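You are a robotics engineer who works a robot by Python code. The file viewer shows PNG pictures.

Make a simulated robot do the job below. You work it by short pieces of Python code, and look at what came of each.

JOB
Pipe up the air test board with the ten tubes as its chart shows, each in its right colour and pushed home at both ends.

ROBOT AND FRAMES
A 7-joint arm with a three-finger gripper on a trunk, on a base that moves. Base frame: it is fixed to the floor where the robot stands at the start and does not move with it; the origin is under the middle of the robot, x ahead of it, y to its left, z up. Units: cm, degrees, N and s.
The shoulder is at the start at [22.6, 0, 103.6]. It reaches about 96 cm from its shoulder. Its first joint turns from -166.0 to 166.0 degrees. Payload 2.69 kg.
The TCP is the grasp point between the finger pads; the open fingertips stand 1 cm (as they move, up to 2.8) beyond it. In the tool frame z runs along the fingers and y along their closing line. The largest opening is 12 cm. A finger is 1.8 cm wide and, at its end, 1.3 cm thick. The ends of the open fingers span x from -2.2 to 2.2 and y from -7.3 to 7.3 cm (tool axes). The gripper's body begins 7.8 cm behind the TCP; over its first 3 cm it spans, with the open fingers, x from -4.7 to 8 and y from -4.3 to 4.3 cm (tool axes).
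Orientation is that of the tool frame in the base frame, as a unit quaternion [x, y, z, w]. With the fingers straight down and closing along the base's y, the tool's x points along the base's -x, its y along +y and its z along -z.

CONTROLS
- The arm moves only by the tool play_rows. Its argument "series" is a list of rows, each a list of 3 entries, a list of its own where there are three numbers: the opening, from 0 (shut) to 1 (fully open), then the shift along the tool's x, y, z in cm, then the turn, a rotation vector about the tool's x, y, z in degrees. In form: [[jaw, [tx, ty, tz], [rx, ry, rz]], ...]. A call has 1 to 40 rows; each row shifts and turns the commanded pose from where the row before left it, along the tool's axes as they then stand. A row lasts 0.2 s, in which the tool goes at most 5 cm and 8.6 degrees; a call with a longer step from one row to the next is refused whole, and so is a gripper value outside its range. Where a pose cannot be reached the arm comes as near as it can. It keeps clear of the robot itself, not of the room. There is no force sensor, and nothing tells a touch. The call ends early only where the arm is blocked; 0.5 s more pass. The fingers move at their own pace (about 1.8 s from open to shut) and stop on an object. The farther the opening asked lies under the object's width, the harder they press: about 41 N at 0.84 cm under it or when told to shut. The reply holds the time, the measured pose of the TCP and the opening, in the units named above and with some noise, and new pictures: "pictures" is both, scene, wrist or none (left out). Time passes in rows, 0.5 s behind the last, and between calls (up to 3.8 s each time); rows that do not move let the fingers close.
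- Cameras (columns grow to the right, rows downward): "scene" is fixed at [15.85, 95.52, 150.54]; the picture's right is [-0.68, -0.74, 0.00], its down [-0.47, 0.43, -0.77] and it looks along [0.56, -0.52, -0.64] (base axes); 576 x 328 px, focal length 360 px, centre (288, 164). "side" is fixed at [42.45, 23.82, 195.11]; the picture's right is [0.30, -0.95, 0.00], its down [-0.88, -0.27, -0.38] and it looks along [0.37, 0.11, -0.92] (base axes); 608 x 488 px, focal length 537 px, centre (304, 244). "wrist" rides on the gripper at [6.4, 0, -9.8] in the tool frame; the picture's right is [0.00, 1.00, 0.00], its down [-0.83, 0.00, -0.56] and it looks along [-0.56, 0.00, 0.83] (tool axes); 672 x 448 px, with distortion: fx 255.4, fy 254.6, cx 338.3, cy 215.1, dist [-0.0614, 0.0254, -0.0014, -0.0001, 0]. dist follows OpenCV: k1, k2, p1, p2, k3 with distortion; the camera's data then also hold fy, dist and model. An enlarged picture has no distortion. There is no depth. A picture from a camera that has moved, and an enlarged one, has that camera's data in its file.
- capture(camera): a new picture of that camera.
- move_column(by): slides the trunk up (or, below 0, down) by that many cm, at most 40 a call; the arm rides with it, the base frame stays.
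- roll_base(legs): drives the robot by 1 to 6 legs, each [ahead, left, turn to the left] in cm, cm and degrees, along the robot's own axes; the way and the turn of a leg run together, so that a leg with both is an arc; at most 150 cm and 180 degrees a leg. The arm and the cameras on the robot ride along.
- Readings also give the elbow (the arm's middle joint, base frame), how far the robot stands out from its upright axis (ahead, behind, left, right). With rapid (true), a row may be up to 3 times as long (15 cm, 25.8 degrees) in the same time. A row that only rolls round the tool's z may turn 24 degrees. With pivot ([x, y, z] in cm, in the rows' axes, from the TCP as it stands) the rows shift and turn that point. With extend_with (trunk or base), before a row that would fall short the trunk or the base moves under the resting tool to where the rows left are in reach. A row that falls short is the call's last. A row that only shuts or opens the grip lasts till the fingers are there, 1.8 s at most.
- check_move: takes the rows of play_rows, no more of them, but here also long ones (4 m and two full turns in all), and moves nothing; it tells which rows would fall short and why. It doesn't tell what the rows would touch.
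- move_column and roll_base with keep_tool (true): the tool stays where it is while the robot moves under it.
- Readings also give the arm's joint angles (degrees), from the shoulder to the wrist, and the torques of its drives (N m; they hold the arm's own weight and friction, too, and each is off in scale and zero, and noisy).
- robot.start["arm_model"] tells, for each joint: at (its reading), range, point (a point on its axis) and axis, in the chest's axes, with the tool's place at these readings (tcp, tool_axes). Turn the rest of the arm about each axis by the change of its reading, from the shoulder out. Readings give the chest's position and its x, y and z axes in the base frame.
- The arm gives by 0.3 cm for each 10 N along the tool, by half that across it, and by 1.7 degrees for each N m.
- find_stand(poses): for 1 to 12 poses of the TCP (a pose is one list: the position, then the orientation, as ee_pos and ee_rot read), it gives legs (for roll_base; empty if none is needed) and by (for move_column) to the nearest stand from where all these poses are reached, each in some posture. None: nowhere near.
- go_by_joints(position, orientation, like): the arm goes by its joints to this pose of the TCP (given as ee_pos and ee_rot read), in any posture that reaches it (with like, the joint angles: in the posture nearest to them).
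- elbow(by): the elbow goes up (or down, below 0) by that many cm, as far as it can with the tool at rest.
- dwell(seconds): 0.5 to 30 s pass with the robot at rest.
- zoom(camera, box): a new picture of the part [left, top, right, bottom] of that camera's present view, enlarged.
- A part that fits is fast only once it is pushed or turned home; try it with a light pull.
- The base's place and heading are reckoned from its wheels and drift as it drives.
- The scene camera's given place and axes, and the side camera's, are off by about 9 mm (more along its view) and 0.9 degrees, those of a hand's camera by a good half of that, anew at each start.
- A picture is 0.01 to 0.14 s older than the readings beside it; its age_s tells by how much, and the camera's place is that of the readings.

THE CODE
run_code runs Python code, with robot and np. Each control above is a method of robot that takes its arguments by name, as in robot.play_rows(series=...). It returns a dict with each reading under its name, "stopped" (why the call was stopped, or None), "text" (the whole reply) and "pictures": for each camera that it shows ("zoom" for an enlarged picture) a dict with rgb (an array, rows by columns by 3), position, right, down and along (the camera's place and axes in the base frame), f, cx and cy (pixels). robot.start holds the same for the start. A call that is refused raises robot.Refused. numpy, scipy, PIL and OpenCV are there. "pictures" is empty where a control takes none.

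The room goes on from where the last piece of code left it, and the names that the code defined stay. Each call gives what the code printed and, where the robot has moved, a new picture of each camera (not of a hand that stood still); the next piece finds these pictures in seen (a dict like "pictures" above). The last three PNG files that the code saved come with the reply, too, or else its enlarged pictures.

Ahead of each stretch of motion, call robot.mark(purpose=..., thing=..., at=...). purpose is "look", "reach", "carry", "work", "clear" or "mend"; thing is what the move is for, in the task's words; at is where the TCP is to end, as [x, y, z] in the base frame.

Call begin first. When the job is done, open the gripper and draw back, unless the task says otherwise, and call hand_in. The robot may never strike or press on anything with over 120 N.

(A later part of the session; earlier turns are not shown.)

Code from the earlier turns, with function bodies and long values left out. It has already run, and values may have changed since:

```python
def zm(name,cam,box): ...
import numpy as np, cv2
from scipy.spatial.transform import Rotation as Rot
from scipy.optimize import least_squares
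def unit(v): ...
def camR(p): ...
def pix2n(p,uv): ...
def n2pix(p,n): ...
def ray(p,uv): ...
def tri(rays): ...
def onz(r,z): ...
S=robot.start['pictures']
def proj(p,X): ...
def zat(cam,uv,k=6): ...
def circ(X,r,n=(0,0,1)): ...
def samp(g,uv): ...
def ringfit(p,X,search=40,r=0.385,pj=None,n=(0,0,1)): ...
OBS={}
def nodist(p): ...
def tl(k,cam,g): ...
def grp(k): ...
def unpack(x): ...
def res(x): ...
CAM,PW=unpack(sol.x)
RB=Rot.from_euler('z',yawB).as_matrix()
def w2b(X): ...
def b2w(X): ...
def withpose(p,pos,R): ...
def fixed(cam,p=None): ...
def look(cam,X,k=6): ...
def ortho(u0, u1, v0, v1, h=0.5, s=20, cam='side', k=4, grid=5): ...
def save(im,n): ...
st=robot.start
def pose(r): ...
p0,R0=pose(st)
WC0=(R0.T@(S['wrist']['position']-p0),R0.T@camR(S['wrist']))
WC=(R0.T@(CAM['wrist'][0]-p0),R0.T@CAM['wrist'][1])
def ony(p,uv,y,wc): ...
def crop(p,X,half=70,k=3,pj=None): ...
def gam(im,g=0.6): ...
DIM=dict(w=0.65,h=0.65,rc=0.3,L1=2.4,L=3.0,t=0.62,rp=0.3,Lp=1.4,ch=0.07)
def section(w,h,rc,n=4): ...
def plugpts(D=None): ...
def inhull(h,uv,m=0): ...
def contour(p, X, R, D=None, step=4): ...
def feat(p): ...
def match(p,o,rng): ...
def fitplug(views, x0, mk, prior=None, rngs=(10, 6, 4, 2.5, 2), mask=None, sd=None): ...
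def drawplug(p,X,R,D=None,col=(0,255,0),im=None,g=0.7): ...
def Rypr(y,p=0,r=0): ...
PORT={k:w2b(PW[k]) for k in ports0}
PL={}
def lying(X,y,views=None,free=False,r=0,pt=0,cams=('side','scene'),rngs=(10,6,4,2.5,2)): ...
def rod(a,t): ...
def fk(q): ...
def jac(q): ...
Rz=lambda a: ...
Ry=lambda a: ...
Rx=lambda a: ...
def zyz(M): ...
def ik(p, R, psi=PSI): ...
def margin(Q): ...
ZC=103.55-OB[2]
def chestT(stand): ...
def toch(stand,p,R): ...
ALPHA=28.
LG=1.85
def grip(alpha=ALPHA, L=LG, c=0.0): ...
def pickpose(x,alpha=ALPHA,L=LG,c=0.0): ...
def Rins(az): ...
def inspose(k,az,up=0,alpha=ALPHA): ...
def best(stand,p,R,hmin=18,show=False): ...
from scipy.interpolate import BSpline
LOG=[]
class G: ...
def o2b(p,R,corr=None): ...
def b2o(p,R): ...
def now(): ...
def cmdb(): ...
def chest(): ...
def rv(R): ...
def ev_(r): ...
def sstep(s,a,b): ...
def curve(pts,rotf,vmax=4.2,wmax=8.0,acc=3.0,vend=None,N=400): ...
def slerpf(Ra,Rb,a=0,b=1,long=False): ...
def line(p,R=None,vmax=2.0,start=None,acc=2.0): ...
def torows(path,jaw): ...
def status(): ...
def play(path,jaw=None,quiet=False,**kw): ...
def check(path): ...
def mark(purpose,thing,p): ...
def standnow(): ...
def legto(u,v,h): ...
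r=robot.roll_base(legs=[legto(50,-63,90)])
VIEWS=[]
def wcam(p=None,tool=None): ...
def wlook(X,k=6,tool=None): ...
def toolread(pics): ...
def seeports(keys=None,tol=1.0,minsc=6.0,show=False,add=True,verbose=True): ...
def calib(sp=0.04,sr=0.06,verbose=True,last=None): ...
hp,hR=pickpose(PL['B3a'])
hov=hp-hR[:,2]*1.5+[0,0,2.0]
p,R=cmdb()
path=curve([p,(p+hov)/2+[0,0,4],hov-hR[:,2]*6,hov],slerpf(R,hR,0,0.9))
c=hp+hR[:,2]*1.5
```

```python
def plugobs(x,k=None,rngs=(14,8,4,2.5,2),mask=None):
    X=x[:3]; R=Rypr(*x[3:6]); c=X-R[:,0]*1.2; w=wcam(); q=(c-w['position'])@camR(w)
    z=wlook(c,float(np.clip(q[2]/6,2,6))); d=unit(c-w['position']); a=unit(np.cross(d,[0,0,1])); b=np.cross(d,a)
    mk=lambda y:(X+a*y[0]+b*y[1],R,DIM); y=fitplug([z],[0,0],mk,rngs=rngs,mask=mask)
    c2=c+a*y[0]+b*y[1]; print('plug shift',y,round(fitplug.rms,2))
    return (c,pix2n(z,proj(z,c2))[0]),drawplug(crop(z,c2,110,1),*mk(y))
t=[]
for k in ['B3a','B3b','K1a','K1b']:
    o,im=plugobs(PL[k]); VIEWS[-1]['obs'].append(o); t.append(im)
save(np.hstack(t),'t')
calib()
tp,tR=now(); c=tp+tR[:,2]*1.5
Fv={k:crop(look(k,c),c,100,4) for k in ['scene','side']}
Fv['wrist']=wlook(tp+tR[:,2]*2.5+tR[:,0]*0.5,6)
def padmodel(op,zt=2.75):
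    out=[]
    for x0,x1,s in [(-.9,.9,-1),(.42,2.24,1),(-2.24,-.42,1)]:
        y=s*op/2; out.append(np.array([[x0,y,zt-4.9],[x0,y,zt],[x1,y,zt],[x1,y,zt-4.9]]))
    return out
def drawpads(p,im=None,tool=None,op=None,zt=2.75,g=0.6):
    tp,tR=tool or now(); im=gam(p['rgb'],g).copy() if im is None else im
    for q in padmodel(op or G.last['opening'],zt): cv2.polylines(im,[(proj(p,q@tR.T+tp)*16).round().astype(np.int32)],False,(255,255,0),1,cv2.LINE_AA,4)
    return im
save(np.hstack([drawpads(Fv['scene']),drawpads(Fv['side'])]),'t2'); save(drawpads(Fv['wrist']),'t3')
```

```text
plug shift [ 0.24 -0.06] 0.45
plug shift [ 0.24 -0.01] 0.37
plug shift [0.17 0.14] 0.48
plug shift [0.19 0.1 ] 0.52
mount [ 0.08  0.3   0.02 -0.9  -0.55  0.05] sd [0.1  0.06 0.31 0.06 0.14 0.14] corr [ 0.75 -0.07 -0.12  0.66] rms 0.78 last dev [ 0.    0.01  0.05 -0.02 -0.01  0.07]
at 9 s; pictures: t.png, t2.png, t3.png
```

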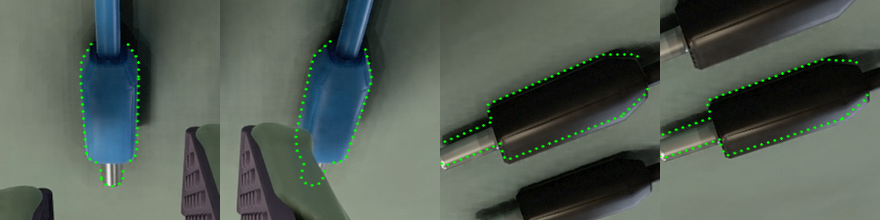

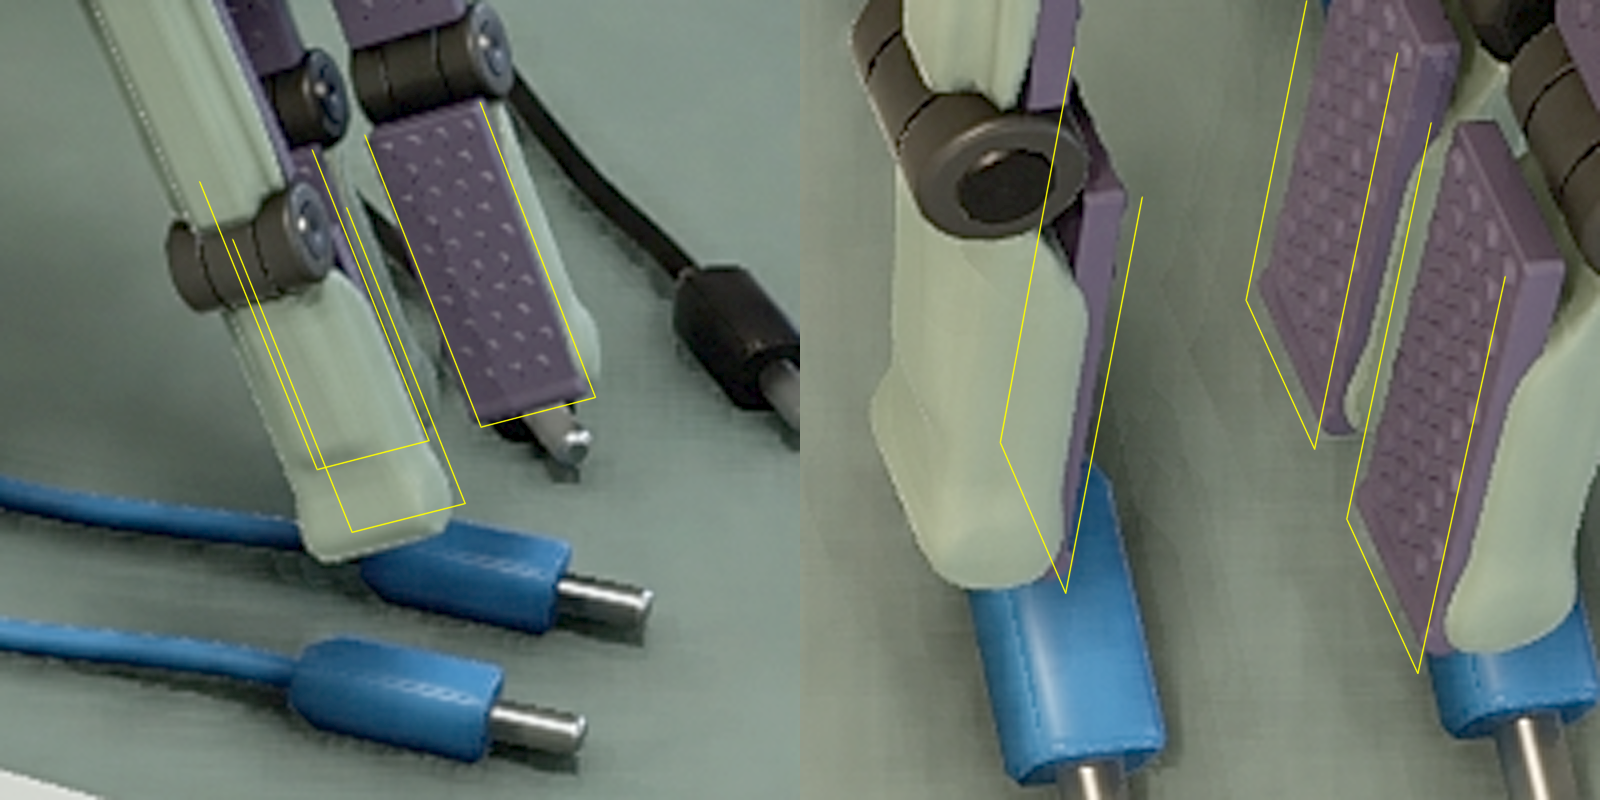

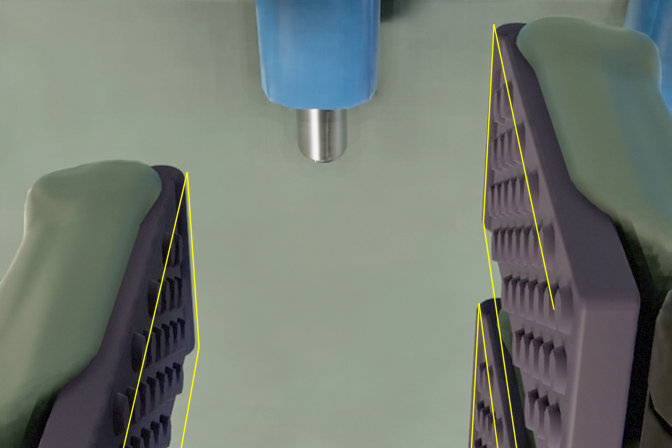

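```python
VIEWS[-1]['obs']=VIEWS[-1]['obs'][:-2]; calib()
tp,tR=now()
for a,b in [((586,394),(1424-800,655)),((475,419),(1356-800,497))]:
    X,e=tri([ray(Fv['scene'],a),ray(Fv['side'],b)]); print(tR.T@(X-tp),e)
for b in [(461,283),(525,432)]:
    o,d=ray(Fv['side'],b); o=tR.T@(o-tp); d=tR.T@d; print(o+d*(1.37-o[1])/d[1])
print(o2b(*VIEWS[-1]['tool'])[0],tp)
for uv,y in [((496,25),1.35),((486,225),1.35),((480,301),1.35),((184,169),-1.35),((194,350),-1.35)]:
    o,d=ray(Fv['wrist'],uv); o=tR.T@(o-tp); d=tR.T@d; print(o+d*(2.75-o[2])/d[2])
```

```text
mount [ 0.02  0.26  0.04 -0.91 -0.37 -0.2 ] sd [0.1  0.06 0.31 0.06 0.15 0.18] corr [ 0.78  0.15 -0.15  0.37] rms 0.42 last dev [ 0.    0.01  0.02 -0.   -0.    0.04]
[-2.15  1.43  2.71] [0.0012179949426343064, 0.0012179949426357219]
[-0.38  1.43  2.64] [0.024750576254764393, 0.02475057625476271]
[2.09 1.37 2.46]
[0.34 1.37 2.53]
[31.79 -3.9   6.7 ] [31.66 -3.94  6.79]
[2.17 1.33 2.75]
[0.32 1.34 2.75]
[-0.46  1.33  2.75]
[ 0.85 -1.37  2.75]
[-1.01 -1.39  2.75]
at 9 s; pictures: none, as the robot has not moved
```

```python
for i in range(3):
    r=robot.capture(camera='wrist'); print(r.keys() if i==0 else '',r['pictures']['wrist']['position'],r.get('ee_pos'),r.get('t'))
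ZT=2.65
def bias():
    p,R=now(); pc,Rc=cmdb(); return p-pc
hp,hR=pickpose(PL['B3a'],c=0.02)
b=(o2b(*VIEWS[-1]['tool'])[0]+now()[0])/2-cmdb()[0]; print(b)
p,R=cmdb(); tg=hp-b
path=curve([p,tg+[0,0,1.0],tg],slerpf(R,hR),vmax=0.9,acc=2)
play(path)
mark('reach','blue tube, plug for STOP A',hp)
play([path[-1]],0.55/12)
c=PL['B3a'][:3]+[0,1,0.5]
save(np.hstack([gam(crop(look(k,c),c,100,3)['rgb']) for k in ['scene','side']]),'t'); save(gam(wlook(c,6)['rgb']),'t2')
```

```text
dict_keys(['stopped', 'text', 'taken', 'pictures']) [91.09  5.44 94.2 ] None None
 [91.09  5.44 94.2 ] None None
 [91.09  5.44 94.2 ] None None
[-0.06 -0.25 -0.08]
t 10.9 tcp [31.7  -4.22  3.55] err [ 0.05 -0.05  0.05] [-0.03 -0.13  0.04] open 2.66 q [  26.  108. -102.  101.  -49.   89.   62.] tau [ 0.23 13.87  5.85 -0.31  0.33  0.11 -0.37] stop None
t 11.9 tcp [31.76 -4.17  3.62] err [ 0.11 -0.    0.12] [-0.05 -0.35  0.09] open 1.32 q [  26.  108. -102.  101.  -49.   89.   62.] tau [-0.58 13.5   6.93 -0.29  1.06 -0.23 -0.35] stop None
at 12 s; pictures: scene, wrist, side, t.png, t2.png
```

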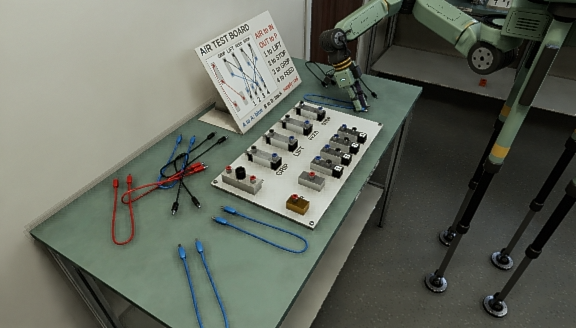

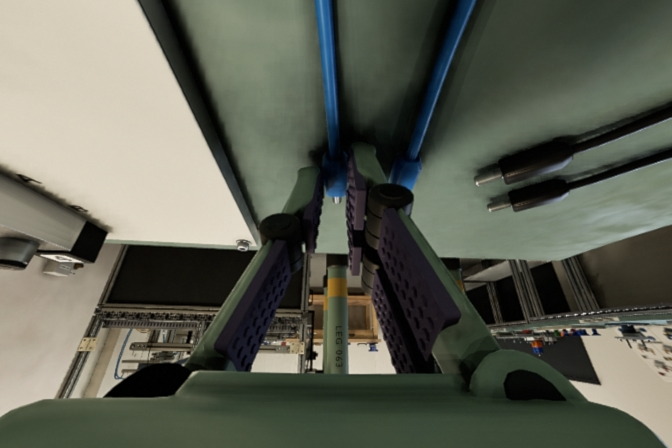

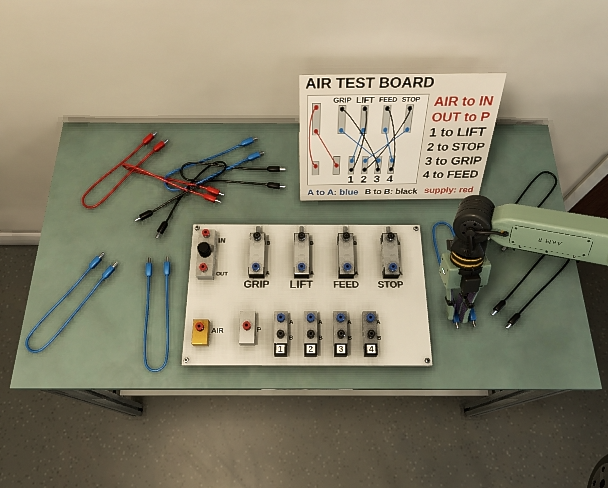

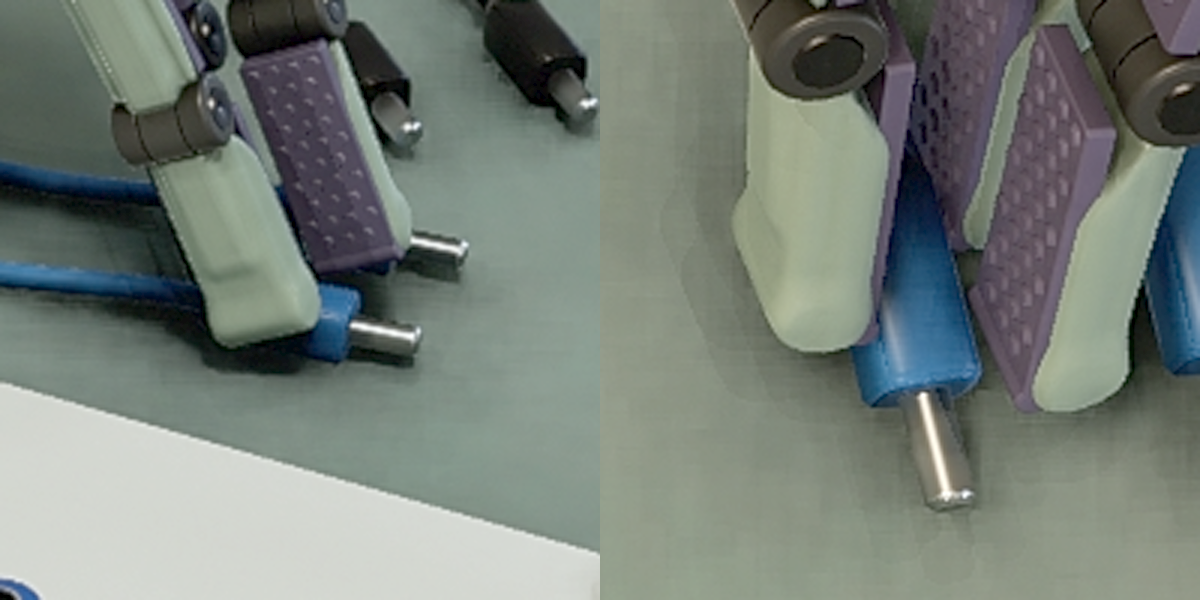

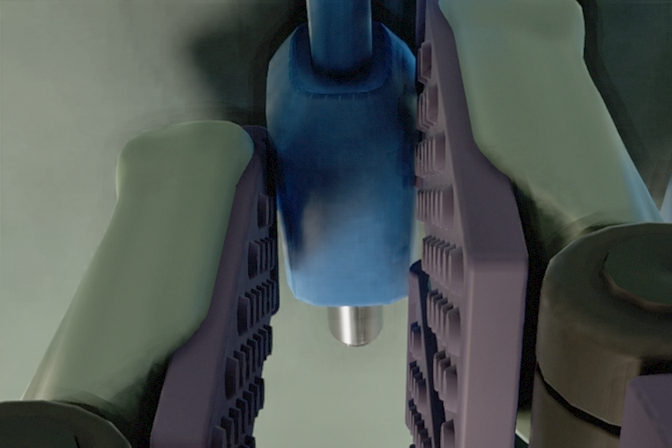

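```python
tp,tR=now()
def box(x0,x1,y0,y1,z0,z1): return np.array([[x,y,z] for x in(x0,x1) for y in(y0,y1) for z in(z0,z1)],float)
def drawbox(im,p,B,col=(255,255,0)):
    uv=proj(p,B)
    for i in range(8):
        for b in(1,2,4):
            if not i&b: cv2.line(im,tuple(uv[i].round().astype(int)),tuple(uv[i|b].round().astype(int)),col,1,cv2.LINE_AA)
out=[]
for cam,k in [('scene',3),('side',3.5)]:
    z=look(cam,tp-tR[:,2]*12,k); im=gam(z['rgb']).copy()
    drawbox(im,z,box(-4.7,8,-4.3,4.3,-10.8,-7.8)@tR.T+tp); drawbox(im,z,box(-4.5,4.5,-4.5,4.5,-28,-10.8)@tR.T+tp,(255,0,0))
    save(cv2.resize(im,None,fx=1.6,fy=1.6,interpolation=cv2.INTER_CUBIC),'h_'+cam)
```

```text
at 12 s; pictures: h_scene.png, h_side.png
```

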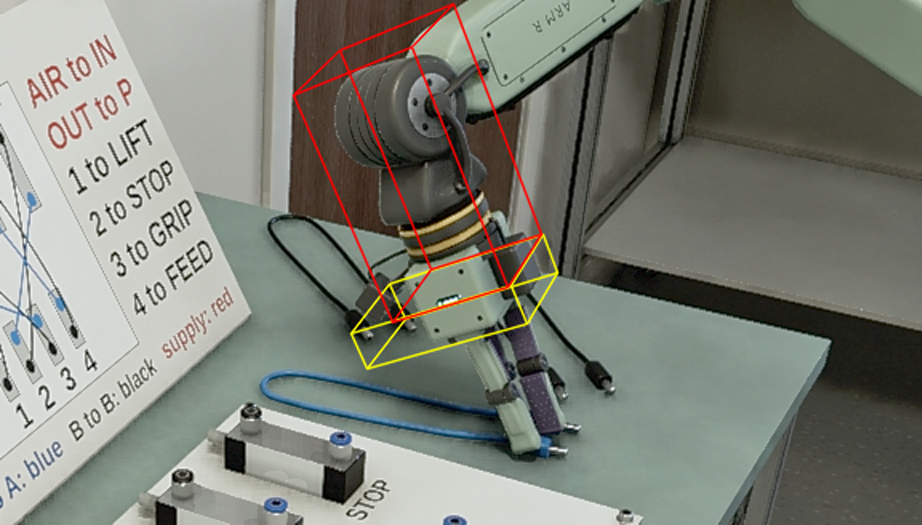

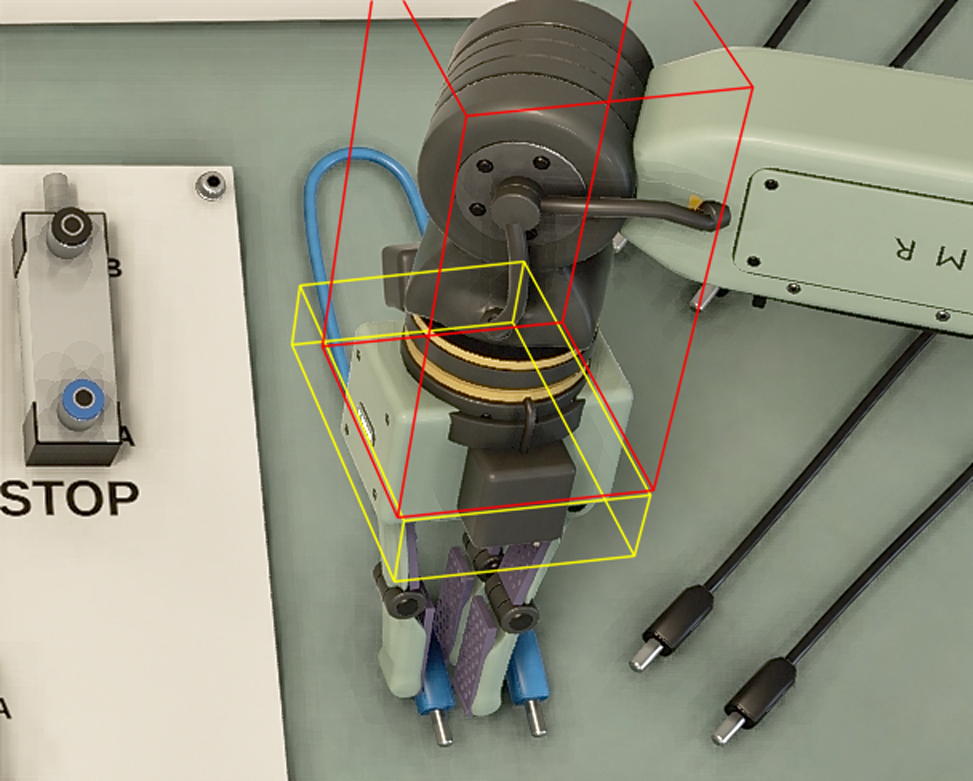

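```python
def boxpts(x0,x1,y0,y1,z0,z1,s=0.9):
    g=[np.linspace(a,b,max(2,int(np.ceil((b-a)/s))+1)) for a,b in((x0,x1),(y0,y1),(z0,z1))]
    P=np.stack(np.meshgrid(*g,indexing='ij'),-1); m=np.ones(P.shape[:3],bool); m[1:-1,1:-1,1:-1]=False; return P[m]
def handboxes(op):
    o=op/2
    B=[(-.9,.9,-o-1.25,-o,-2.3,ZT),(.42,2.22,o,o+1.25,-2.3,ZT),(-2.22,-.42,o,o+1.25,-2.3,ZT),
       (-1.1,1.1,-o-1.8,-o-.2,-3.9,-2.3),(-2.4,2.4,o+.2,o+1.8,-3.9,-2.3),
       (-.9,.9,-max(o+1.6,2.9),-o-.2,-7.8,-3.9),(-2.22,2.22,o+.2,max(o+1.6,2.9),-7.8,-3.9),
       (-3.2,3.2,-4.2,4.2,-13.4,-7.8),(-4.8,-3,-1.7,1.7,-13.6,-9.7),(4.6,8,-1.6,1.6,-12.5,-8.8),(3,5,-.6,.6,-14.5,-11),(-3.5,3.5,-3.5,3.5,-20,-13.4),(-4.6,4.6,-4.6,4.6,-27.5,-19.5)]
    return B
_hp={}
def handpts(op):
    k=round(op,1)
    if k not in _hp: _hp[k]=np.vstack([boxpts(*b,s=0.6 if i<3 else 1.2) for i,b in enumerate(handboxes(k))])
    return _hp[k]
OBST={'table':(-61,61,-20.5,44.5,-3,0),'board':(-26,26,-16,16,0,1.2),'reg':(-24,-20.4,2.5,13.5,1,4.3),'knob':(-23.7,-20.7,6.5,9.5,4,6.9),
 'airb':(-23.8,-20.6,-12.5,-7.2,1,3.8),'pb':(-14.1,-10.9,-12.5,-5.3,1,3.8),'wall':(-200,200,46,60,-50,200)}
for u in(-5.52,.69,6.89,13.1): OBST['v%d'%u]=(u-1.4,u+1.4,-14.1,-5.2,1,3.9)
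for u in(-11.02,-1.21,8.6,18.4): OBST['c%d'%u]=(u-1.7,u+1.7,2.9,12.7,1,4.15); OBST['rod%d'%u]=(u-.5,u+.5,12.7,14.8,1,3.3)
DONE={}
def sdbox(P,b):
    b=np.array(b).reshape(3,2); q=np.abs(P-b.mean(1))-(b[:,1]-b[:,0])/2
    return np.linalg.norm(np.maximum(q,0),axis=-1)+np.minimum(q.max(-1),0)
RCH=Rx(np.degrees(np.arctan2(25.8,15)))
def envd(P,skip=()):
    d={k:sdbox(P,b).min() for k,b in OBST.items() if k not in skip}
    d['chart']=min(sdbox((P-[0,23,.5])@RCH,(-1.9,40.7,-.3,30.2,-6,.2)).min(),sdbox(P,(-1.9,40.7,23,42,0,.6)).min())
    for k,X in PORT.items():
        if k in skip: continue
        q=np.stack([np.linalg.norm(P[:,:2]-X[:2],axis=1)-0.82,P[:,2]-X[2]-(3.2 if k in DONE else 0)],1)
        d[k]=(np.linalg.norm(np.maximum(q,0),axis=-1)+np.minimum(q.max(-1),0)).min()
    k=min(d,key=d.get); return round(float(d[k]),2),k
def clear(path,op=1.3,skip=(),held=None):
    H=handpts(op)
    if held is not None: H=np.vstack([H,np.vstack(plugpts()[:2])@held[1].T+held[0]])
    return [envd(H@R.T+p,skip) for p,R in path]
def nomheld(alpha=ALPHA,L=LG):
    g,Gm=grip(alpha,L); return -Gm.T@g,Gm.T
def toolfor(X,Rp,held):
    R=Rp@held[1].T; return X-R@held[0],R
G.held=nomheld()
gp,gR=toolfor(PORT['SA']+[0,0,2.4],Rins(92),G.held)
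p,R=cmdb()
path=curve([p,p+[0,0,9],gp+[2,-2,9],gp+[0,0,3],gp],slerpf(R,gR,0.08,0.92),vmax=3,wmax=7)
print(len(path),check(path),clear(path,held=G.held))
mark('carry','blue tube, plug to STOP A',gp)
play(path+[path[-1]])
c=PORT['SA']+[0,0,2]
save(np.hstack([gam(crop(look(k,c),c,100,3)['rgb']) for k in ['scene','side']]),'t'); save(gam(wlook(c,4)['rgb']),'t2')
save(gam(look('scene',c+[5,0,5],3)['rgb']),'t3')
```

```text
20 every row is in reach [(0.6, 'table'), (2.06, 'table'), (4.12, 'table'), (5.7, 'table'), (6.85, 'table'), (7.37, 'board'), (7.76, 'board'), (8.09, 'board'), (8.46, 'board'), (8.87, 'board'), (9.33, 'board'), (9.1, 'SA'), (8.4, 'SA'), (7.67, 'SA'), (6.95, 'SA'), (6.11, 'SA'), (4.85, 'SA'), (2.96, 'SA'), (1.51, 'SA'), (1.02, 'SA')]
t 16.3 tcp [18.55  1.54 10.23] err [ 0.06  0.05 -0.13] [-0.03 -0.01  0.1 ] open 1.32 q [   5.  110. -101.  128. -134.  102.  121.] tau [ 0.44 13.25  6.98 -0.14 -1.28  1.21 -0.24] stop None
at 17 s; pictures: scene, wrist, side, t.png, t2.png, t3.png
```

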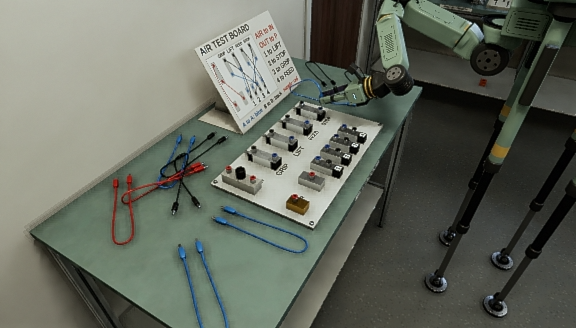

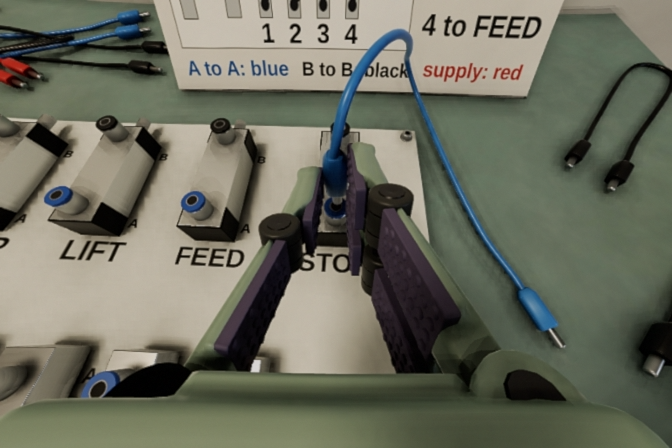

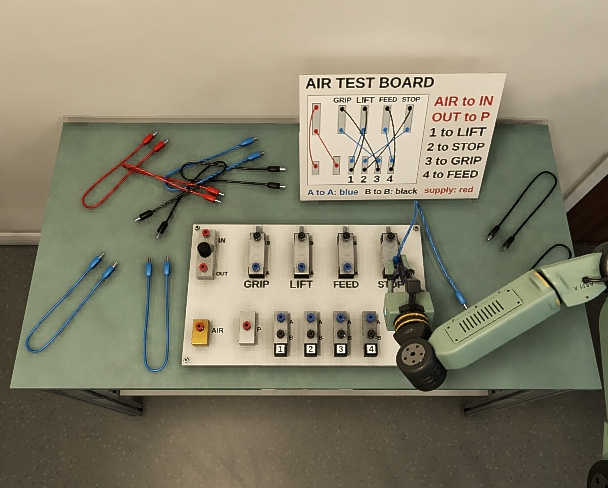

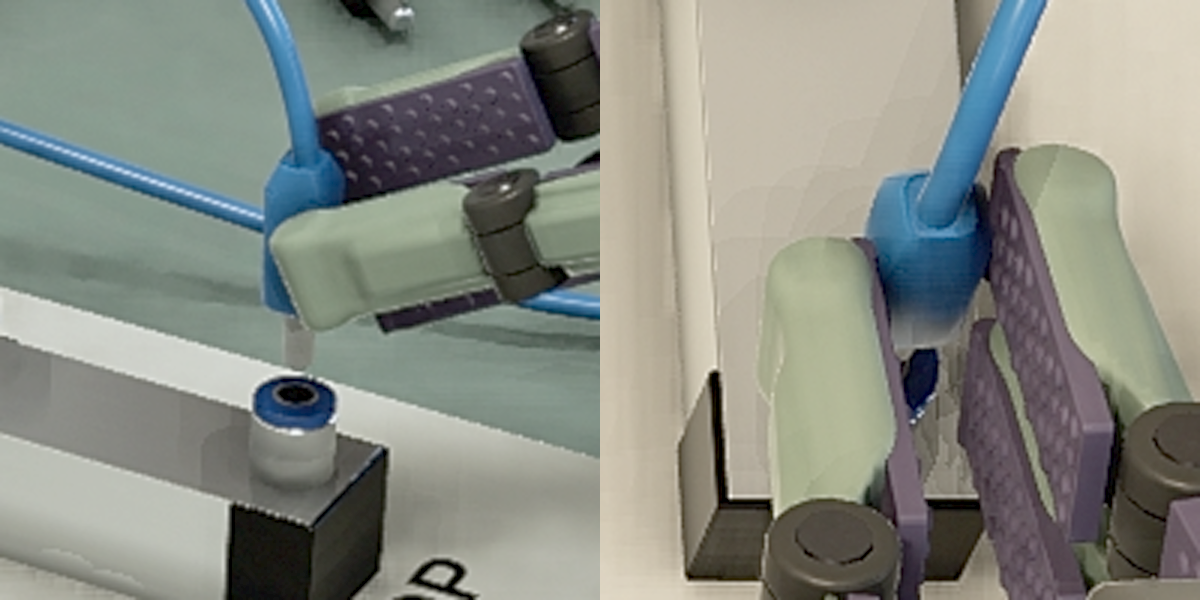

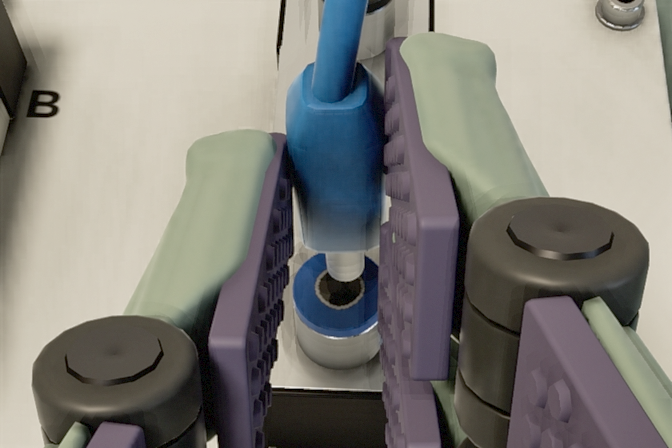

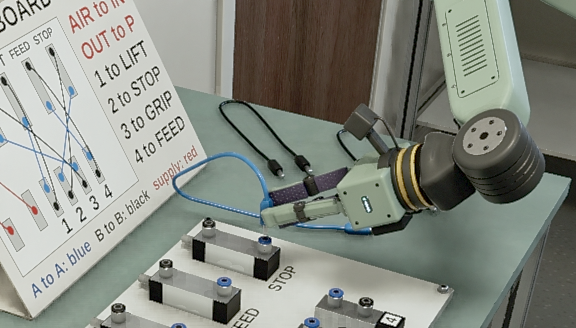

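```python
def handhit(p,uv,tool,op,grow=0.04):
    # distance along each pixel ray to the hand (inf if it misses)
    tp,tR=tool; n=pix2n(p,uv); d=np.c_[n,np.ones(len(n))]@camR(p).T; d/=np.linalg.norm(d,axis=1)[:,None]
    o=tR.T@(p['position']-tp); d=d@tR; d[np.abs(d)<1e-9]=1e-9; best=np.full(len(d),np.inf)
    for i,b in enumerate(handboxes(op)):
        if np.linalg.norm(o-[6.4,0,-9.8])<2 and i>=7: continue
        b=np.array(b).reshape(3,2)+[-grow,grow]; t0=(b[:,0]-o)/d; t1=(b[:,1]-o)/d
        a=np.minimum(t0,t1).max(1); e=np.maximum(t0,t1).min(1); best=np.where((a<e)&(a>0),np.minimum(best,a),best)
    return best
def mkmask(tool,op,grow=0.04):
    def m(p,o,X,R):
        parts=plugpts(); al=np.vstack(parts[:2])@R.T+X; off=np.where(o[:,0]==0,0,len(parts[0]))
        Q=al[(o[:,1]+off).astype(int)]*(1-o[:,3:4])+al[(o[:,2]+off).astype(int)]*o[:,3:4]
        return handhit(p,o[:,4:6],tool,op,grow)>np.linalg.norm(Q-p['position'],axis=1)+0.15
    return m
def viewtool(): return o2b(*VIEWS[-1]['tool'])
def pnp(v,tool,sp=0.06,sr=0.1):
    X=np.array([o[0] for o in v['obs']]); N=np.array([o[1] for o in v['obs']])
    def rs(d):
        p=tool[0]+d[:3]; R=tool[1]@ev_(d[3:]); q=(X-(p+R@G.mount[0]))@(R@G.mount[1])
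        return np.r_[((q[:,:2]/q[:,2:]-N)*q[:,2:]/0.012).ravel(),d[:3]/sp,d[3:]/sr]
    s=least_squares(rs,np.zeros(6),loss='soft_l1',f_scale=2); d=s.x
    print('pnp',d,'res',np.abs(s.fun[:-6]).max()*0.012)
    return tool[0]+d[:3],tool[1]@ev_(d[3:])
def fitheld(tool,cams=('wrist','scene','side'),h0=None,rngs=(8,5,3,2.5,2),wp=1.0,name='t'):
    h0=h0 or G.held; tp,tR=tool; c=tp+tR@(h0[0]-h0[1][:,0]*0.8)
    V=[]
    for k in cams:
        if k=='wrist': z=wlook(c,5,tool); z['rs']=2.0
        else: z=look(k,c)
        V.append(z)
    def mk(x): return tp+tR@(h0[0]+h0[1]@x[:3]),tR@h0[1]@ev_(x[3:]),DIM
    def pri(x):
        Xc=h0[0]+h0[1]@x[:3]-(h0[1]@ev_(x[3:]))[:,0]*1.7
        return np.r_[x[:3]*3*wp,x[3:]*np.array([.5,.15,.2])*wp,Xc[1]*10]
    x=fitplug(V,np.zeros(6),mk,prior=pri,rngs=rngs,mask=mkmask(tool,G.last['opening']))
    print('held',x,'sd',fitplug.sd*0.5,'rms',round(fitplug.rms,2))
    ims=[drawplug(crop(v,c,200,1) if k=='wrist' else crop(v,c,67,3),*mk(x))[:400,:400] for k,v in zip(cams,V)]
    G.V=V; G.ims=ims; save(np.hstack(ims),name)
    return h0[0]+h0[1]@x[:3],h0[1]@ev_(x[3:])
v=seeports(tol=0.6); calib(); T=pnp(v,viewtool())
H=fitheld(T)
X=T[0]+T[1]@H[0]; d=T[1]@H[1][:,0]; print('face',X-PORT['SA'],'tip',X+d*1.38-PORT['SA'],'dir',d)
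```

```text
LB 9.7 0.389 [-0.1  -0.11] ok | LA 9.6 0.391 [-0.12 -0.07] ok | FB 10.3 0.388 [-0.03 -0.1 ] ok | FA 9.4 0.391 [-0.04 -0.06] ok | SB 2.8 0.301 [ 0.12 -0.08]  | SA 3.9 0.374 [ 0.02 -0.03]  | 3A 7.6 0.392 [-0.08  0.02] ok | 4A 1.8 1.506 [-0.9   0.76]  | 
mount [-0.02  0.21  0.05 -0.91 -0.28 -0.29] sd [0.04 0.04 0.05 0.05 0.05 0.07] corr [ 0.77  0.26 -0.16  0.25] rms 0.45 last dev [-0.05  0.   -0.01 -0.01 -0.01 -0.01]
pnp [-0.06  0.   -0.01 -0.02 -0.01 -0.01] res 0.0035099661218115
held [ 0.18  0.    0.04 -2.91 -0.75  1.85] sd [0.01 0.   0.01 0.49 0.12 0.08] rms 0.51
face [0.06 0.01 2.02] tip [ 0.11 -0.01  0.64] dir [ 0.03 -0.01 -1.  ]
at 17 s; pictures: t.png
```

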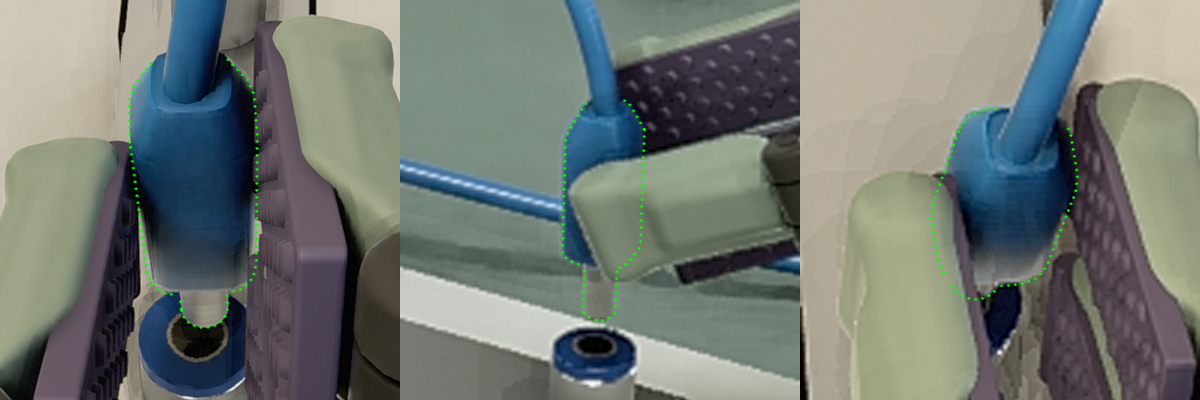

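```python
def alignpose(T,H,k,up):
    # tool pose that stands the held plug upright with its face 'up' over port k
    Rp=T[1]@H[1]; d=Rp[:,0]; ax=np.cross(d,[0,0,-1.]); Q=ev_(unit(ax)*np.degrees(np.arcsin(np.linalg.norm(ax))))
    return toolfor(PORT[k]+[0,0,up],Q@Rp,H)
def ascmd(T,tg):
    # commanded pose that brings the true pose T to tg
    pc,Rc=cmdb(); return pc+(tg[0]-T[0]),tg[1]@T[1].T@Rc
G.held=H
print('true-cmd',T[0]-cmdb()[0],rv(T[1]@cmdb()[1].T))
a=ascmd(T,alignpose(T,H,'SA',1.65)); b=ascmd(T,alignpose(T,H,'SA',-0.1))
mark('work','blue tube, plug into STOP A',b[0])
path=line(*a,vmax=0.3,acc=1)+line(*b,vmax=0.35,start=a,acc=1.5)
print(len(path)); play(path)
def after(k):
    v=seeports(tol=0.4,verbose=False); T=pnp(v,o2b(*v['tool'])); H=fitheld(T)
    X=T[0]+T[1]@H[0]; d=T[1]@H[1][:,0]; print('face',X-PORT[k],'tip',X+d*1.38-PORT[k],'dir',d,'true-cmd',T[0]-cmdb()[0]); return T,H
T,H=after('SA')
```

```text
true-cmd [ 0.07 -0.01 -0.18] [-0.08  0.03  0.16]
10
t 19.1 tcp [18.43  1.48  8.68] err [-0.07 -0.04  0.49] [0.76 0.11 0.06] open 1.32 q [   4.  108. -104.  128. -138.  103.  125.] tau [-0.26  9.46  4.34 -0.13  0.63 -0.75 -0.23] stop None
pnp [-0.02 -0.04  0.01  0.07  0.   -0.03] res 0.0038147752921481298
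held [-0.03 -0.07  0.03  3.63 -0.36 -1.35] sd [0.01 0.   0.01 0.56 0.13 0.1 ] rms 0.51
face [-0.06 -0.08  0.51] tip [-0.1  -0.07 -0.87] dir [-0.03  0.01 -1.  ] true-cmd [ 0.08 -0.09  0.36]
at 19 s; pictures: scene, wrist, side, t.png
```

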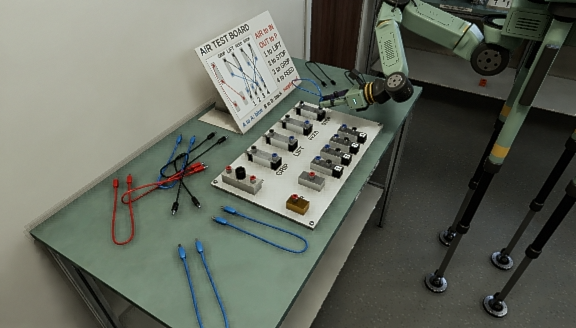

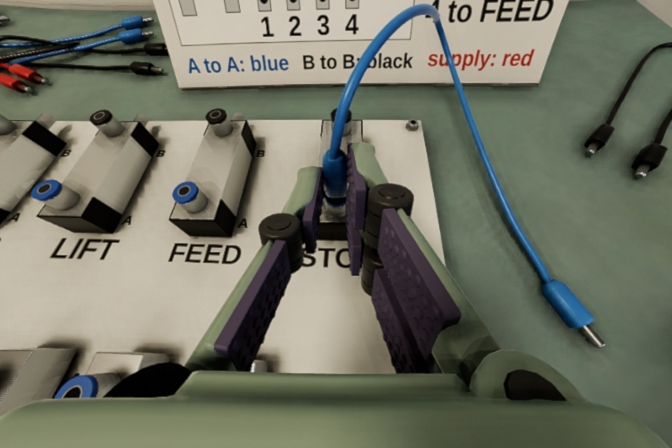

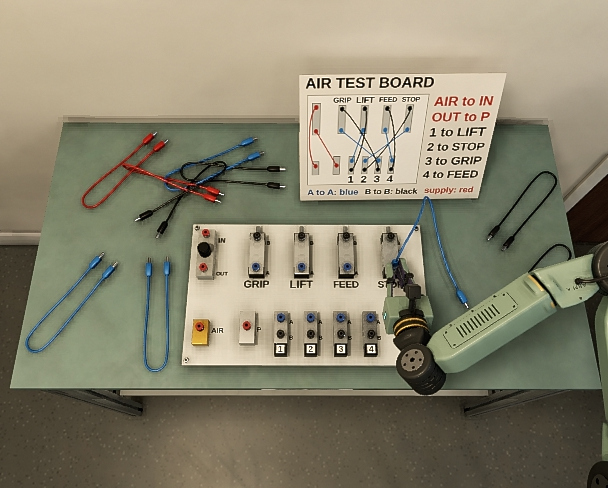

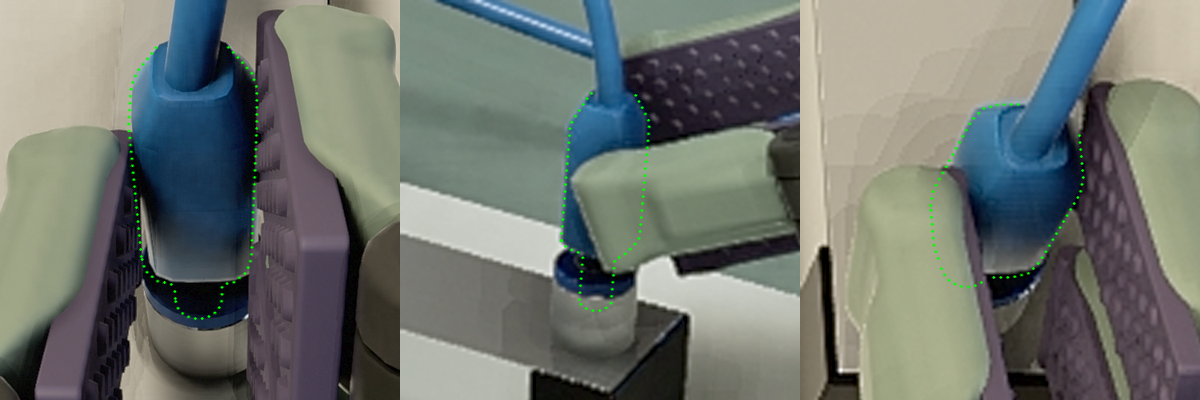

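```python
def force(tau0,r=None):
    r=r or G.last; q=np.array(r['joint angles']); p,R,P,A=fk(q); pp=p+R@G.held[0]
    J=np.cross(A,pp-P)/100; dt=np.array(r['joint torques'])-tau0; w=np.array([1,1,1,1.3,2,2,2])
    F=np.linalg.lstsq(J*w[:,None],-dt*w,rcond=None)[0]; return chest()[1]@F
tau0=np.array([0.44,13.25,6.98,-0.14,-1.28,1.21,-0.24]); print(force(tau0))
pc,Rc=cmdb(); play(line(pc+[0,0,-0.55],vmax=0.25,acc=1)); print(force(tau0))
_mk0=mkmask
def mkmask(tool,op,grow=0.04):
    m=_mk0(tool,op,grow); return lambda p,o,X,R: m(p,o,X,R)&((o[:,0]==0)|G.usepin)
def after(k,pin=False):
    G.usepin=pin
    v=seeports(tol=0.4,verbose=False,add=False); T=o2b(*v['tool']); T=pnp(v,T) if v['obs'] else T; H=fitheld(T); G.usepin=True
    X=T[0]+T[1]@H[0]; d=T[1]@H[1][:,0]; print('face',X-PORT[k],'tip',X+d*1.38-PORT[k],'dir',d,'true-cmd',T[0]-cmdb()[0]); return T,H
T,H=after('SA')
```

```text
[ 2.99 -2.47 10.89]
t 20.1 tcp [18.5   1.46  8.19] err [-0.01 -0.06  0.55] [0.76 0.11 0.06] open 1.32 q [   4.  108. -104.  128. -139.  103.  125.] tau [-0.01  9.47  4.77  0.32  0.62 -0.78 -0.24] stop None
[ 2.56 -1.38 10.29]
pnp [ 0.01  0.04  0.06  0.    0.04 -0.02] res 0.004761989982496727
held [ 0.    0.   -0.01  1.29  0.2   0.07] sd [0.01 0.   0.01 0.61 0.22 0.12] rms 0.49
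face [-0.01 -0.01 -0.02] tip [-0.01  0.02 -1.4 ] dir [-0.    0.02 -1.  ] true-cmd [ 0.06 -0.07  0.4 ]
at 20 s; pictures: scene, wrist, side, t.png
```

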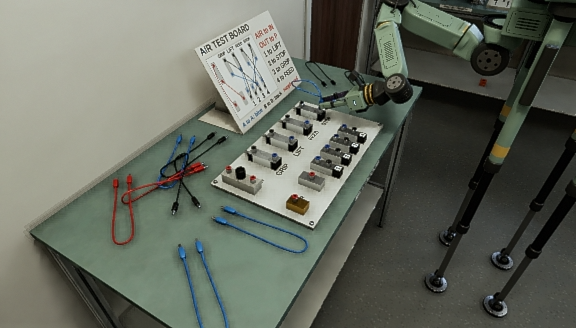

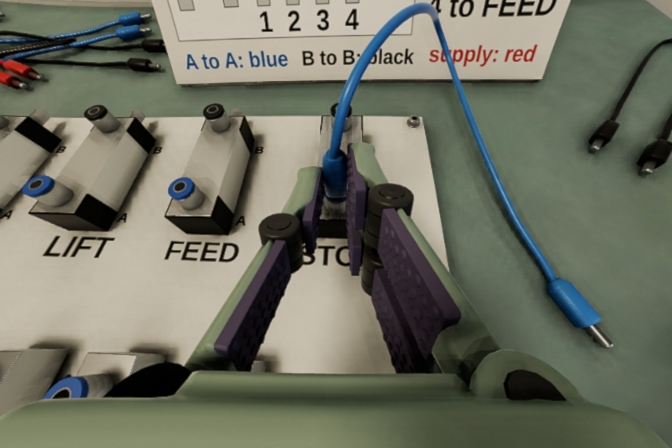

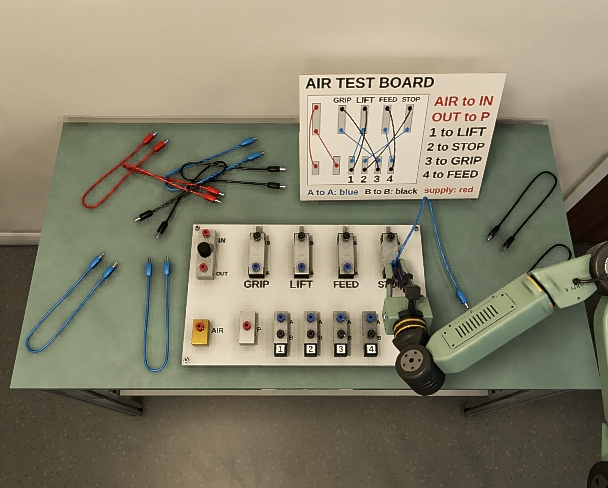

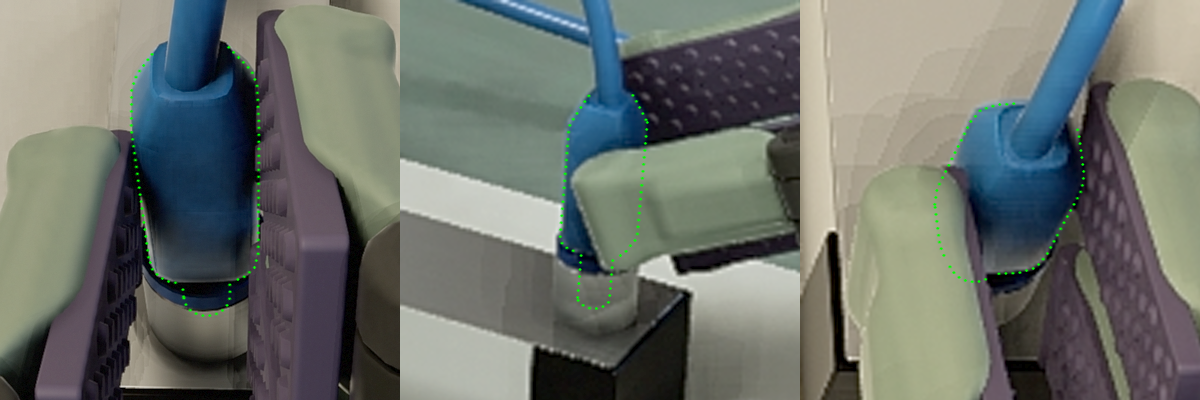

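```python
pc,Rc=cmdb(); play(line(pc+[0,0,-0.3],vmax=0.25,acc=1)); print(force(tau0))
T,H=after('SA')
pc,Rc=cmdb(); play(line(pc+[0,0,1.25],vmax=0.5,acc=1)); print(force(tau0))
T,H=after('SA')
```

```text
t 20.9 tcp [18.5   1.46  8.17] err [-0.01 -0.06  0.83] [ 1.19  0.18 -0.14] open 1.32 q [   4.  108. -105.  128. -139.  103.  125.] tau [-1.12  7.03  2.86  0.3   1.7  -1.79 -0.12] stop None
[ 4.39 -2.56 16.76]
pnp [ 0.02 -0.01  0.1   0.02 -0.02  0.02] res 0.006229447706889239
held [ 0.    0.01 -0.    1.63 -0.05  0.17] sd [0.01 0.   0.01 0.61 0.22 0.13] rms 0.49
face [-0.   -0.01 -0.02] tip [-0.    0.02 -1.4 ] dir [-0.    0.02 -1.  ] true-cmd [ 0.06 -0.08  0.69]
t 21.8 tcp [18.42  1.4   8.27] err [-0.09 -0.12 -0.32] [-0.13 -0.33 -0.13] open 1.32 q [   4.  108. -104.  128. -137.  102.  124.] tau [-0.63 16.28  8.86 -0.93 -3.05  1.28 -0.19] stop None
[ 2.91 -1.18 -5.56]
pnp [ 0.02 -0.06  0.03  0.06  0.04  0.  ] res 0.003998970790583923
held [-0.03  0.    0.02  1.22  0.23 -0.08] sd [0.01 0.   0.01 0.59 0.21 0.13] rms 0.47
face [-0.01 -0.01  0.03] tip [-0.01 -0.   -1.35] dir [ 0.  0. -1.] true-cmd [ 0.05  0.   -0.48]
at 22 s; pictures: scene, wrist, side, t.png
```

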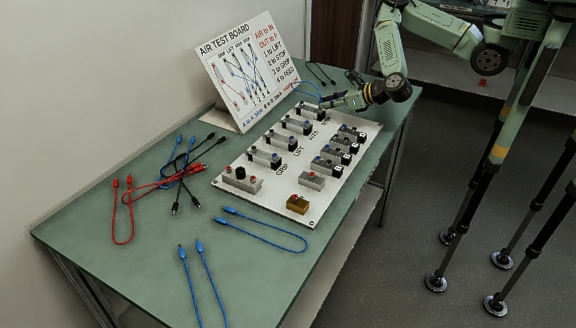

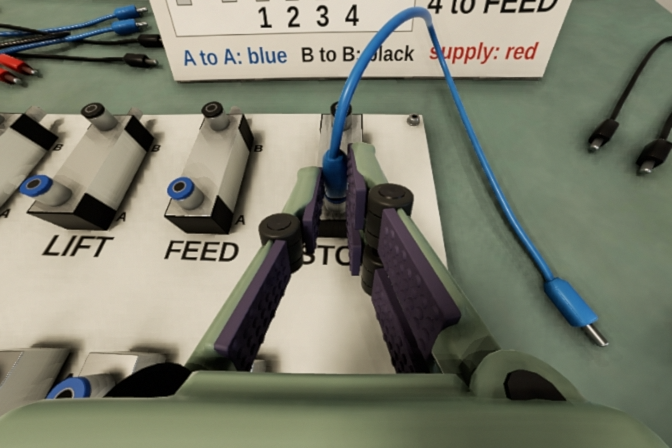

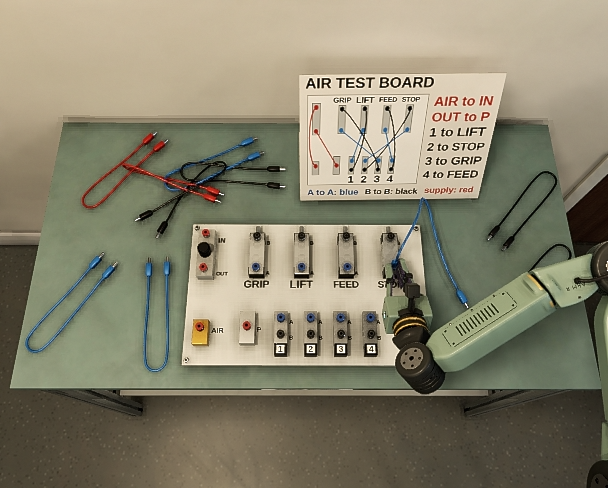

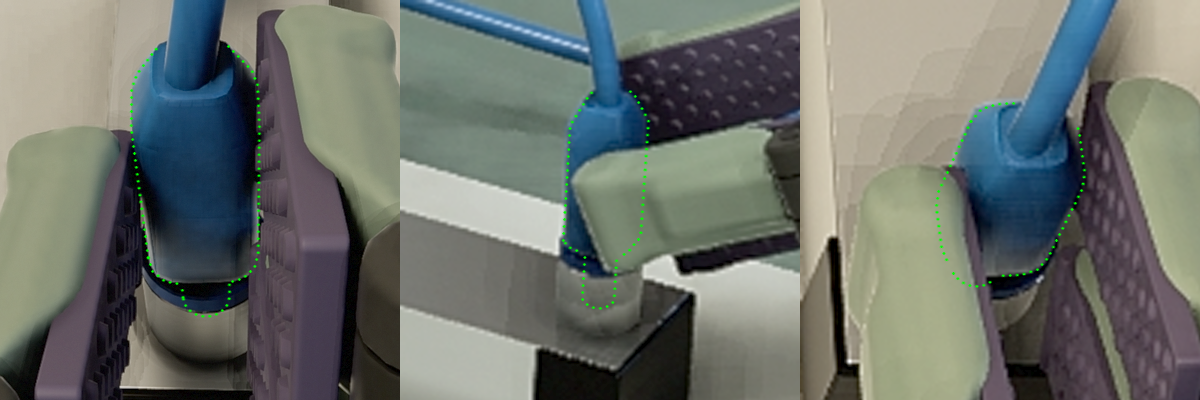

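```python
DONE['SA']='B3a'
def guess(cam,uvtip,uvrear,h=0.65,p=None):
    p=p or (wcam() if cam=='wrist' else fixed(cam)); a=onz(ray(p,uvtip),h); b=onz(ray(p,uvrear),h); d=unit(a-b)
    print('length',np.linalg.norm(a-b).round(2))
    return (a+b)/2+d*0.8,np.degrees(np.arctan2(d[1],d[0]))
def fitlying(X,y,cams=('side','scene','wrist'),free=False,r=0,pt=0,tool=None,rngs=(10,6,4,2.5,2),name='t',zw=1):
    tool=tool or now(); X=np.array(X,float); c=X-Rypr(y,pt)[:,0]*.8; V=[]
    for k in cams:
        if k=='wrist':
            w=wcam(tool=tool); q=(c-w['position'])@camR(w); z=wlook(c,float(np.clip(q[2]/4.5,2,6)),tool); z['rs']=1.5
        else: z=look(k,c)
        V.append(z)
    mk=lambda x:(x[:3],Rypr(*x[3:6]),DIM); x0=np.r_[X,y,pt,r]
    w=np.array([0,0,zw,0,.05,.05]) if free else np.array([0,0,100,0,5,5]); G.usepin=True
    x=fitplug(V,x0,mk,prior=lambda x:(x-x0)*w,rngs=rngs,mask=mkmask(tool,G.last['opening']))
    print('plug',x,'sd',fitplug.sd*.5,'rms',round(fitplug.rms,2)); c=x[:3]-Rypr(*x[3:6])[:,0]*.8
    G.V=V; save(np.hstack([drawplug(crop(v,c,150,1) if k=='wrist' else crop(v,c,75,2),*mk(x)) for k,v in zip(cams,V)]),name)
    return x
X,y=guess('wrist',(604,344),(551,280)); print(X,y)
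x=fitlying(X,y,cams=('side','wrist'),free=True,tool=T,zw=10)
```

```text
length 4.38
[34.65 -2.41  0.65] -64.79266279339713
plug [ 34.55  -2.31   0.6  -63.78   1.64   2.52] sd [0.01 0.   0.01 0.27 0.33 0.79] rms 0.3
at 22 s; pictures: t.png
```

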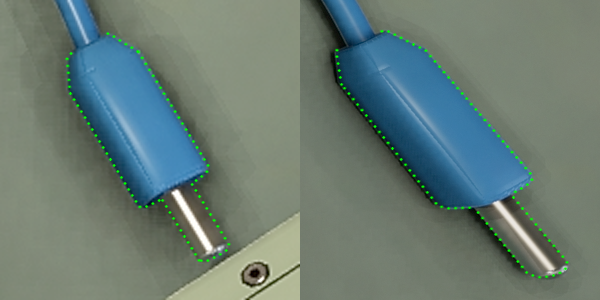

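```python
OPEN=2.7/12
def hoverof(hp,hR): return hp-hR[:,2]*1.2+[0,0,1.6]
def release(k):
    pc,Rc=cmdb(); mark('clear',G.thing,pc-Rc[:,2]*3); play([(pc,Rc)],OPEN,quiet=True); G.held=None
x[2]=0.65; x[4:]=0; PL['B3b']=x
hp,hR=pickpose(x,c=0.0); hov=hoverof(hp,hR); p,R=cmdb()
path=curve([p,p-R[:,2]*5,p-R[:,2]*6+[7,0,6],hov-hR[:,2]*3+[0,0,6],hov],slerpf(R,hR,0.1,0.88),vmax=3.2,wmax=7.5)
print(len(path),check(path),clear(path,2.7))
G.thing='blue tube, plug in STOP A'; release('SA')
mark('reach','blue tube, plug for valve 2 A',hp)
play(path+[path[-1]])
def settle():
    v=seeports(tol=0.5,verbose=False,add=False)
    if v is None: return o2b(*toolread([robot.capture(camera='wrist')['pictures']['wrist']]))
    T=o2b(*v['tool'])
    if v['obs']: T=pnp(v,T); VIEWS.append(v)
    return T
T=settle()
x=fitlying(x[:3],x[3],tool=T,free=True,zw=10)
```

```text
20 every row is in reach [(0.57, 'SA'), (1.25, 'SA'), (2.99, 'SA'), (4.27, 'SA'), (5.02, 'SA'), (5.62, 'SA'), (6.18, 'SA'), (6.72, 'SA'), (7.27, 'SA'), (7.83, 'SA'), (8.4, 'SA'), (8.99, 'SA'), (9.6, 'SA'), (10.21, 'SA'), (9.83, 'board'), (9.01, 'board'), (7.08, 'table'), (4.67, 'table'), (3.16, 'table'), (2.66, 'table')]
t 26.9 tcp [33.28  0.15  5.94] err [-0.   -0.11 -0.1 ] [ 0.03 -0.19 -0.18] open 2.71 q [ 21. 104. -97.  92. -57. 104.  44.] tau [ 0.42 16.46  7.46 -0.25  0.67  0.8  -0.21] stop None
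plug [ 34.32  -2.15   0.74 -65.39   0.66  -0.79] sd [0.01 0.01 0.01 0.11 0.22 0.75] rms 0.5
at 27 s; pictures: scene, wrist, side, t.png
```

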